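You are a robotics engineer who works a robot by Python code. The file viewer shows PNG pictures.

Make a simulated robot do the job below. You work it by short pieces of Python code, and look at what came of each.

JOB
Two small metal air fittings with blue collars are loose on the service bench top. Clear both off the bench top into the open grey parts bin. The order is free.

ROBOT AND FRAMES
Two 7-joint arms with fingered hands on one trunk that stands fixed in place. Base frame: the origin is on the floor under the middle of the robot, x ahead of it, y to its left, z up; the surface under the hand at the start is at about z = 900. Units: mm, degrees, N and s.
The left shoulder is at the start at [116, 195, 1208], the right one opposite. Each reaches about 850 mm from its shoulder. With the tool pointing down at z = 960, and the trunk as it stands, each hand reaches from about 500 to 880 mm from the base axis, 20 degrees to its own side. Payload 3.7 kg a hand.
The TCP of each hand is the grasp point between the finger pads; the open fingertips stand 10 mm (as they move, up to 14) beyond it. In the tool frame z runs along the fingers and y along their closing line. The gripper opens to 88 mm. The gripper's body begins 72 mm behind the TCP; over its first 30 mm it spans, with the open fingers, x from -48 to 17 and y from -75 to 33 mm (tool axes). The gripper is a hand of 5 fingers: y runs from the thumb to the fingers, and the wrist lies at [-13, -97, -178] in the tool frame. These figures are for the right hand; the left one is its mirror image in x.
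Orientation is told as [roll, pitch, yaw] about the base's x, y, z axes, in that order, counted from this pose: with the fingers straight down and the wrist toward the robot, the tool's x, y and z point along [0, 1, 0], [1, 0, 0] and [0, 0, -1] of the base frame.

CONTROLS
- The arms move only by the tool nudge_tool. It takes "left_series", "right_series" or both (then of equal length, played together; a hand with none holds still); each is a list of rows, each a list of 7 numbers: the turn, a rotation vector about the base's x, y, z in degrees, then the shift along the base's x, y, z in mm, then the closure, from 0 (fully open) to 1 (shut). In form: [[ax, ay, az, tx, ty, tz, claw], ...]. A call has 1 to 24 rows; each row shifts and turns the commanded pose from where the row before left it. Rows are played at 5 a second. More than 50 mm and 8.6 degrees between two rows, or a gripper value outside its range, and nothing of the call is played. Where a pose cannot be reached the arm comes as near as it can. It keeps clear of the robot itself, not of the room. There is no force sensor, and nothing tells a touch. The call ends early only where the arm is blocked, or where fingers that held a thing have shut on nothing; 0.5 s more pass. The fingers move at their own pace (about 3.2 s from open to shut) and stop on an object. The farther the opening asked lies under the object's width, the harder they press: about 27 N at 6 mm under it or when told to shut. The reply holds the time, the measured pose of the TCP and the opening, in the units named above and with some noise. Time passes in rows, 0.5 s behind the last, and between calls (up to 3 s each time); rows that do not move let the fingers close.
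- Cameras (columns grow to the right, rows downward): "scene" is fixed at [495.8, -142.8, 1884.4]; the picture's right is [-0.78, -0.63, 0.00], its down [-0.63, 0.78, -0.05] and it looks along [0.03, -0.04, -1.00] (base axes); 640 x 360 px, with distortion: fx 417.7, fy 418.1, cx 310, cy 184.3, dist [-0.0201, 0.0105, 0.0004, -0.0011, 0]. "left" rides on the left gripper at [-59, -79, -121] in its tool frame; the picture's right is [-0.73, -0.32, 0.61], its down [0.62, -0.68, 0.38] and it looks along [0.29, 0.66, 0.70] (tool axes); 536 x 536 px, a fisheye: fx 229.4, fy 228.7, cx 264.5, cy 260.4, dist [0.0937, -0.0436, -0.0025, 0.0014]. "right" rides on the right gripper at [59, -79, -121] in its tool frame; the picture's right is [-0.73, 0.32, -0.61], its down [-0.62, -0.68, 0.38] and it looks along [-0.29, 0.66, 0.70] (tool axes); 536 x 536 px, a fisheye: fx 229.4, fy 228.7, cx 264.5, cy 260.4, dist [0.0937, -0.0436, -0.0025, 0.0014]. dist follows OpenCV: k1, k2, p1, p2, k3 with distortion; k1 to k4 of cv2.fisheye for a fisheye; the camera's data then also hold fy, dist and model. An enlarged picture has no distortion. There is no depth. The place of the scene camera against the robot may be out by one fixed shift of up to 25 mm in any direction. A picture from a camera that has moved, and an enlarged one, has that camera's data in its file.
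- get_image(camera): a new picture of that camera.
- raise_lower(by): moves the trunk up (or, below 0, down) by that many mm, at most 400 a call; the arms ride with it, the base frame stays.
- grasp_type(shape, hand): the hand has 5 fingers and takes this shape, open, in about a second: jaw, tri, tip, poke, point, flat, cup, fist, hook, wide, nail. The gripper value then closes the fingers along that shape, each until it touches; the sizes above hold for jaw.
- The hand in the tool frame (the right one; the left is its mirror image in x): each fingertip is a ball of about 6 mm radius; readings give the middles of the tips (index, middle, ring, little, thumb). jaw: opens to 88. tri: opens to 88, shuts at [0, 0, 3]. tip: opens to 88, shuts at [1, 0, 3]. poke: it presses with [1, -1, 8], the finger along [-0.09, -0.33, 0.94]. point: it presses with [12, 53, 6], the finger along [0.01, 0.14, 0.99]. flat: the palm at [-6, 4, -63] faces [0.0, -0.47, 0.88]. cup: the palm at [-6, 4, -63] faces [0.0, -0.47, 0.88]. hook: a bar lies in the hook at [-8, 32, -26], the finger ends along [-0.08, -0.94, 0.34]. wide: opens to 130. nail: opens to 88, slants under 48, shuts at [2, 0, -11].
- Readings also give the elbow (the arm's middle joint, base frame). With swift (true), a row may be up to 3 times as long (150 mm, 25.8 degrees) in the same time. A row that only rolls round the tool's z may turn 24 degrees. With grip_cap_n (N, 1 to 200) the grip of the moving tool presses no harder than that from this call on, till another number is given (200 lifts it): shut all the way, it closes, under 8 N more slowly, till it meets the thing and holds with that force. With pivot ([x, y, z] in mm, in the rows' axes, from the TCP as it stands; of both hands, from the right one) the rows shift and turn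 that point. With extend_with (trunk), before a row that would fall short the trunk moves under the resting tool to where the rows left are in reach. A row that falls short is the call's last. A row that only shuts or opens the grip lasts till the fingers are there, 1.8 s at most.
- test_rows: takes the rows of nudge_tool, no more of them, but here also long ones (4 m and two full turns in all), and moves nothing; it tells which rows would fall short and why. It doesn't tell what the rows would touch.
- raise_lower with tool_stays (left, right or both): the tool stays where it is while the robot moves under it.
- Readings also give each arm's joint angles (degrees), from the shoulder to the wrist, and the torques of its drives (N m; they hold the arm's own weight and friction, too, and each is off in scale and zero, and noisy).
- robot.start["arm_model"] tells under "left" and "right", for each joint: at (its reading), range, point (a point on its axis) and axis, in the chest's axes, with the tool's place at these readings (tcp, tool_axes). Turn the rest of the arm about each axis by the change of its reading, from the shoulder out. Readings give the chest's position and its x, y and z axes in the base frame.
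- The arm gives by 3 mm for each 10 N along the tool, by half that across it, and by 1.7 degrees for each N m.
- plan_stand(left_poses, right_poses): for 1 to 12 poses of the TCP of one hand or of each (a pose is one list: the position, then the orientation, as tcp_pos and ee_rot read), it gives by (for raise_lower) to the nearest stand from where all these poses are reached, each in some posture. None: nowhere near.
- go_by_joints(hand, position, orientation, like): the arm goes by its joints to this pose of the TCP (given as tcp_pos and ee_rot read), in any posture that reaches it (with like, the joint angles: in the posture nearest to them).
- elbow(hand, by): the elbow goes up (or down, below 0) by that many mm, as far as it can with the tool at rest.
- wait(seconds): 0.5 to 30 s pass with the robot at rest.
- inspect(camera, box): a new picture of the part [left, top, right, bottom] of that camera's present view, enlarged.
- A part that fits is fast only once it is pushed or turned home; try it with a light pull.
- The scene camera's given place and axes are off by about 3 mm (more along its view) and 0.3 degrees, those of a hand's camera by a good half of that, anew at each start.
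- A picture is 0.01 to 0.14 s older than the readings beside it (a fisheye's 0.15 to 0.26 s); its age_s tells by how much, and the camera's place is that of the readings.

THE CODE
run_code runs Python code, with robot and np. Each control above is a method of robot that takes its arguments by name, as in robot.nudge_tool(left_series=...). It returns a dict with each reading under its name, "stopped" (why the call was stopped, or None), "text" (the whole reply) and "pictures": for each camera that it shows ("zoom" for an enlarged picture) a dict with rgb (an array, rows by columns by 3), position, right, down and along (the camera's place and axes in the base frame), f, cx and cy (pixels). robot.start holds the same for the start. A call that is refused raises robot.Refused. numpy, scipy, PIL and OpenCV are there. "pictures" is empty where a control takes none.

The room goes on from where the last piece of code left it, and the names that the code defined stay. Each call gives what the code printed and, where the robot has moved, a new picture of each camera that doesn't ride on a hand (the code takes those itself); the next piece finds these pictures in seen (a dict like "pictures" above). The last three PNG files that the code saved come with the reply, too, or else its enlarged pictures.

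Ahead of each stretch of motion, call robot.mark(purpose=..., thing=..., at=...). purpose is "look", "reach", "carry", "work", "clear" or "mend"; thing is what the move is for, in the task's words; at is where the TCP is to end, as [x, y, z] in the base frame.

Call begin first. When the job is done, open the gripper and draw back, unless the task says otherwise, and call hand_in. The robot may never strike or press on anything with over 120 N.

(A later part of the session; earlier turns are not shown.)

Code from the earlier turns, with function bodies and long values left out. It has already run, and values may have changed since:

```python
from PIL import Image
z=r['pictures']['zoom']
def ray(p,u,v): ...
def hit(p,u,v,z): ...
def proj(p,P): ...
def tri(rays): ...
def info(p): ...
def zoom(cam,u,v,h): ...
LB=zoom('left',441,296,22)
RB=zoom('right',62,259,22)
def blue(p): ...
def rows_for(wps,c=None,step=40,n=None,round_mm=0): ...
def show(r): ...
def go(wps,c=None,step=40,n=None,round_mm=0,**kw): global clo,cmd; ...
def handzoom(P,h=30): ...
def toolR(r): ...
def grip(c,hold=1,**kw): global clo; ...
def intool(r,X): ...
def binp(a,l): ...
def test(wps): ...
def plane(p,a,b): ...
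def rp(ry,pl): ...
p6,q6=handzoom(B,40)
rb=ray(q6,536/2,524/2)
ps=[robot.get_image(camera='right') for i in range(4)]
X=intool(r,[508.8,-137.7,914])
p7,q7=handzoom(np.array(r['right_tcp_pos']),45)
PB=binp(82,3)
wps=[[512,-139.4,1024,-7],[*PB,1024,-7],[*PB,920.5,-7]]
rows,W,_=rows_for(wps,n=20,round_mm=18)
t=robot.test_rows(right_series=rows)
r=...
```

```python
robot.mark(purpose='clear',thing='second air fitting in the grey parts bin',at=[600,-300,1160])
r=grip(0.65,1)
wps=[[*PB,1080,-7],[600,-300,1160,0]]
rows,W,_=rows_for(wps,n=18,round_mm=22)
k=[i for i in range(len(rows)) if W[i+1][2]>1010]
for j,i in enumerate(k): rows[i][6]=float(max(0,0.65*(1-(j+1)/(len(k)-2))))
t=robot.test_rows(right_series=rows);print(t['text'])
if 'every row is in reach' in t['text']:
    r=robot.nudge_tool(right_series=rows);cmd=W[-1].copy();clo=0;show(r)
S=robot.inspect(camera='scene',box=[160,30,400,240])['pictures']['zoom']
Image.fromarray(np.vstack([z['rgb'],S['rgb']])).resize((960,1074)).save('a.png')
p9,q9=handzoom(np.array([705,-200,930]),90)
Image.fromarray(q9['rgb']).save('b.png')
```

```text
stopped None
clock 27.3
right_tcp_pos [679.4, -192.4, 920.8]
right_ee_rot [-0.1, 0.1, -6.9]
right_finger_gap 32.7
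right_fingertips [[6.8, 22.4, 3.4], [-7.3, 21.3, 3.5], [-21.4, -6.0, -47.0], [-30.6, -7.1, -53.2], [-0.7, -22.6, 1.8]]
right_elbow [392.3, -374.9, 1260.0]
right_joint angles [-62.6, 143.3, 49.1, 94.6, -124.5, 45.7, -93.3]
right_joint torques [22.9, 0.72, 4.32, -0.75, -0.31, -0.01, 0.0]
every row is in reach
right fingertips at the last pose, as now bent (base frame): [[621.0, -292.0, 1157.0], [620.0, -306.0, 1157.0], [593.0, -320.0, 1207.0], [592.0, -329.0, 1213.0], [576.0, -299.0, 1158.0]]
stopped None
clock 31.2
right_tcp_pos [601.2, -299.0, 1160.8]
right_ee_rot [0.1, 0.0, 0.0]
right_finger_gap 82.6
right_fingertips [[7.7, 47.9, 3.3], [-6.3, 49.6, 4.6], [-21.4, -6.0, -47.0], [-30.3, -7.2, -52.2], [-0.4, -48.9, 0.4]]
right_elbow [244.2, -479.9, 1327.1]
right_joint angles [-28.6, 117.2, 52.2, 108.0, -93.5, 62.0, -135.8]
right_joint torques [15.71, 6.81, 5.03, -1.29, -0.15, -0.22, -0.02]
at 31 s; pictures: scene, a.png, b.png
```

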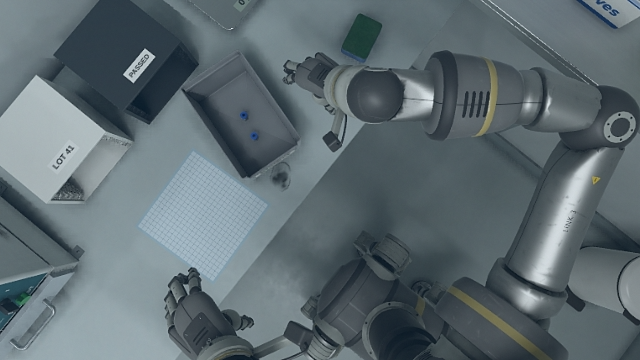

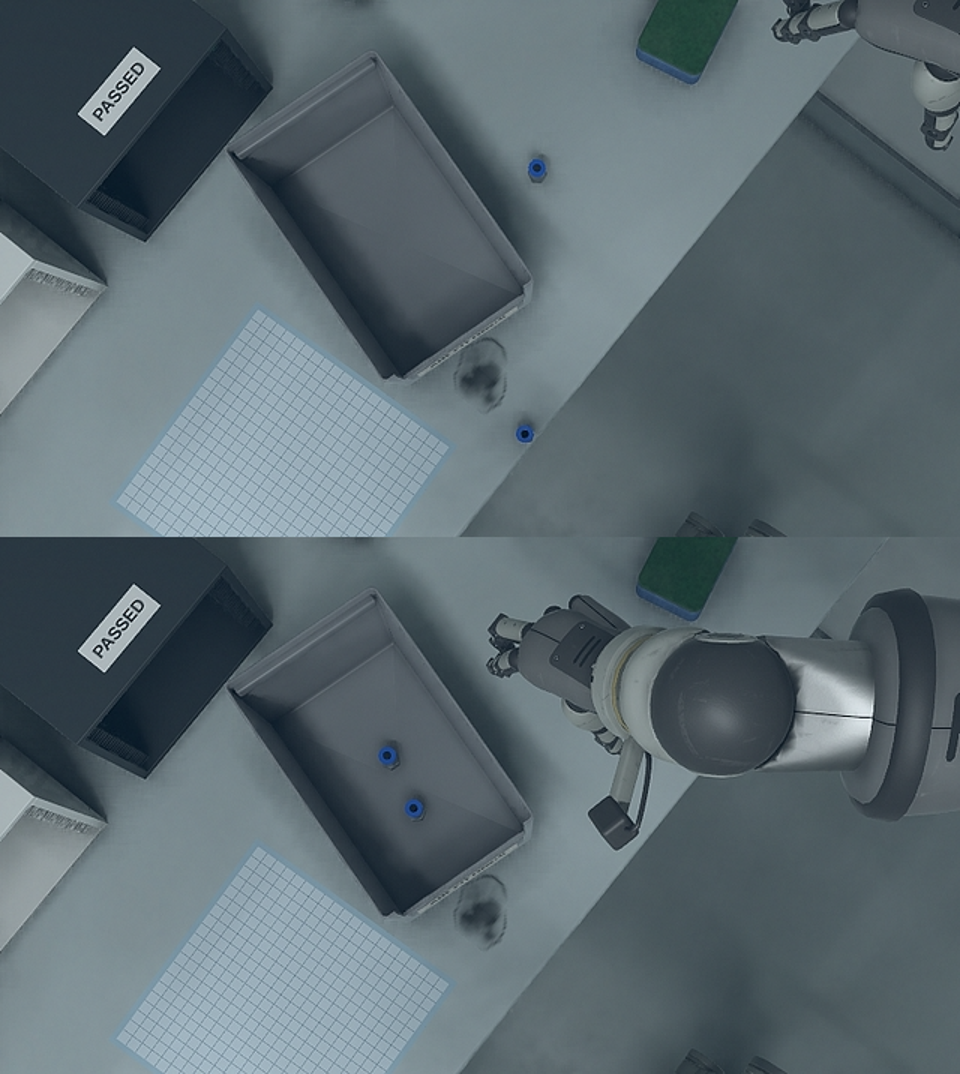

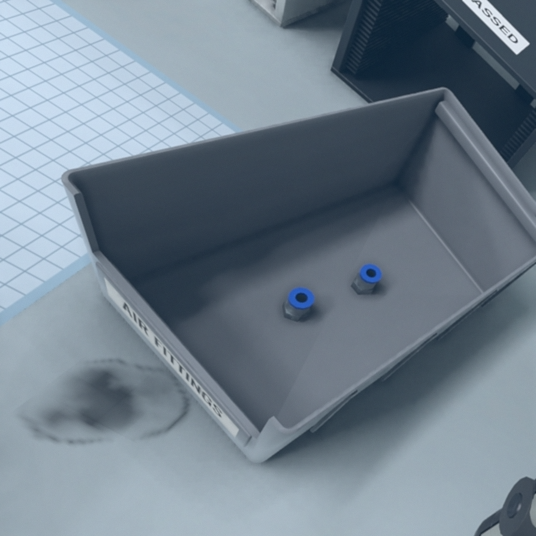

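Request:
hand_in()

```text
Handed in.
```

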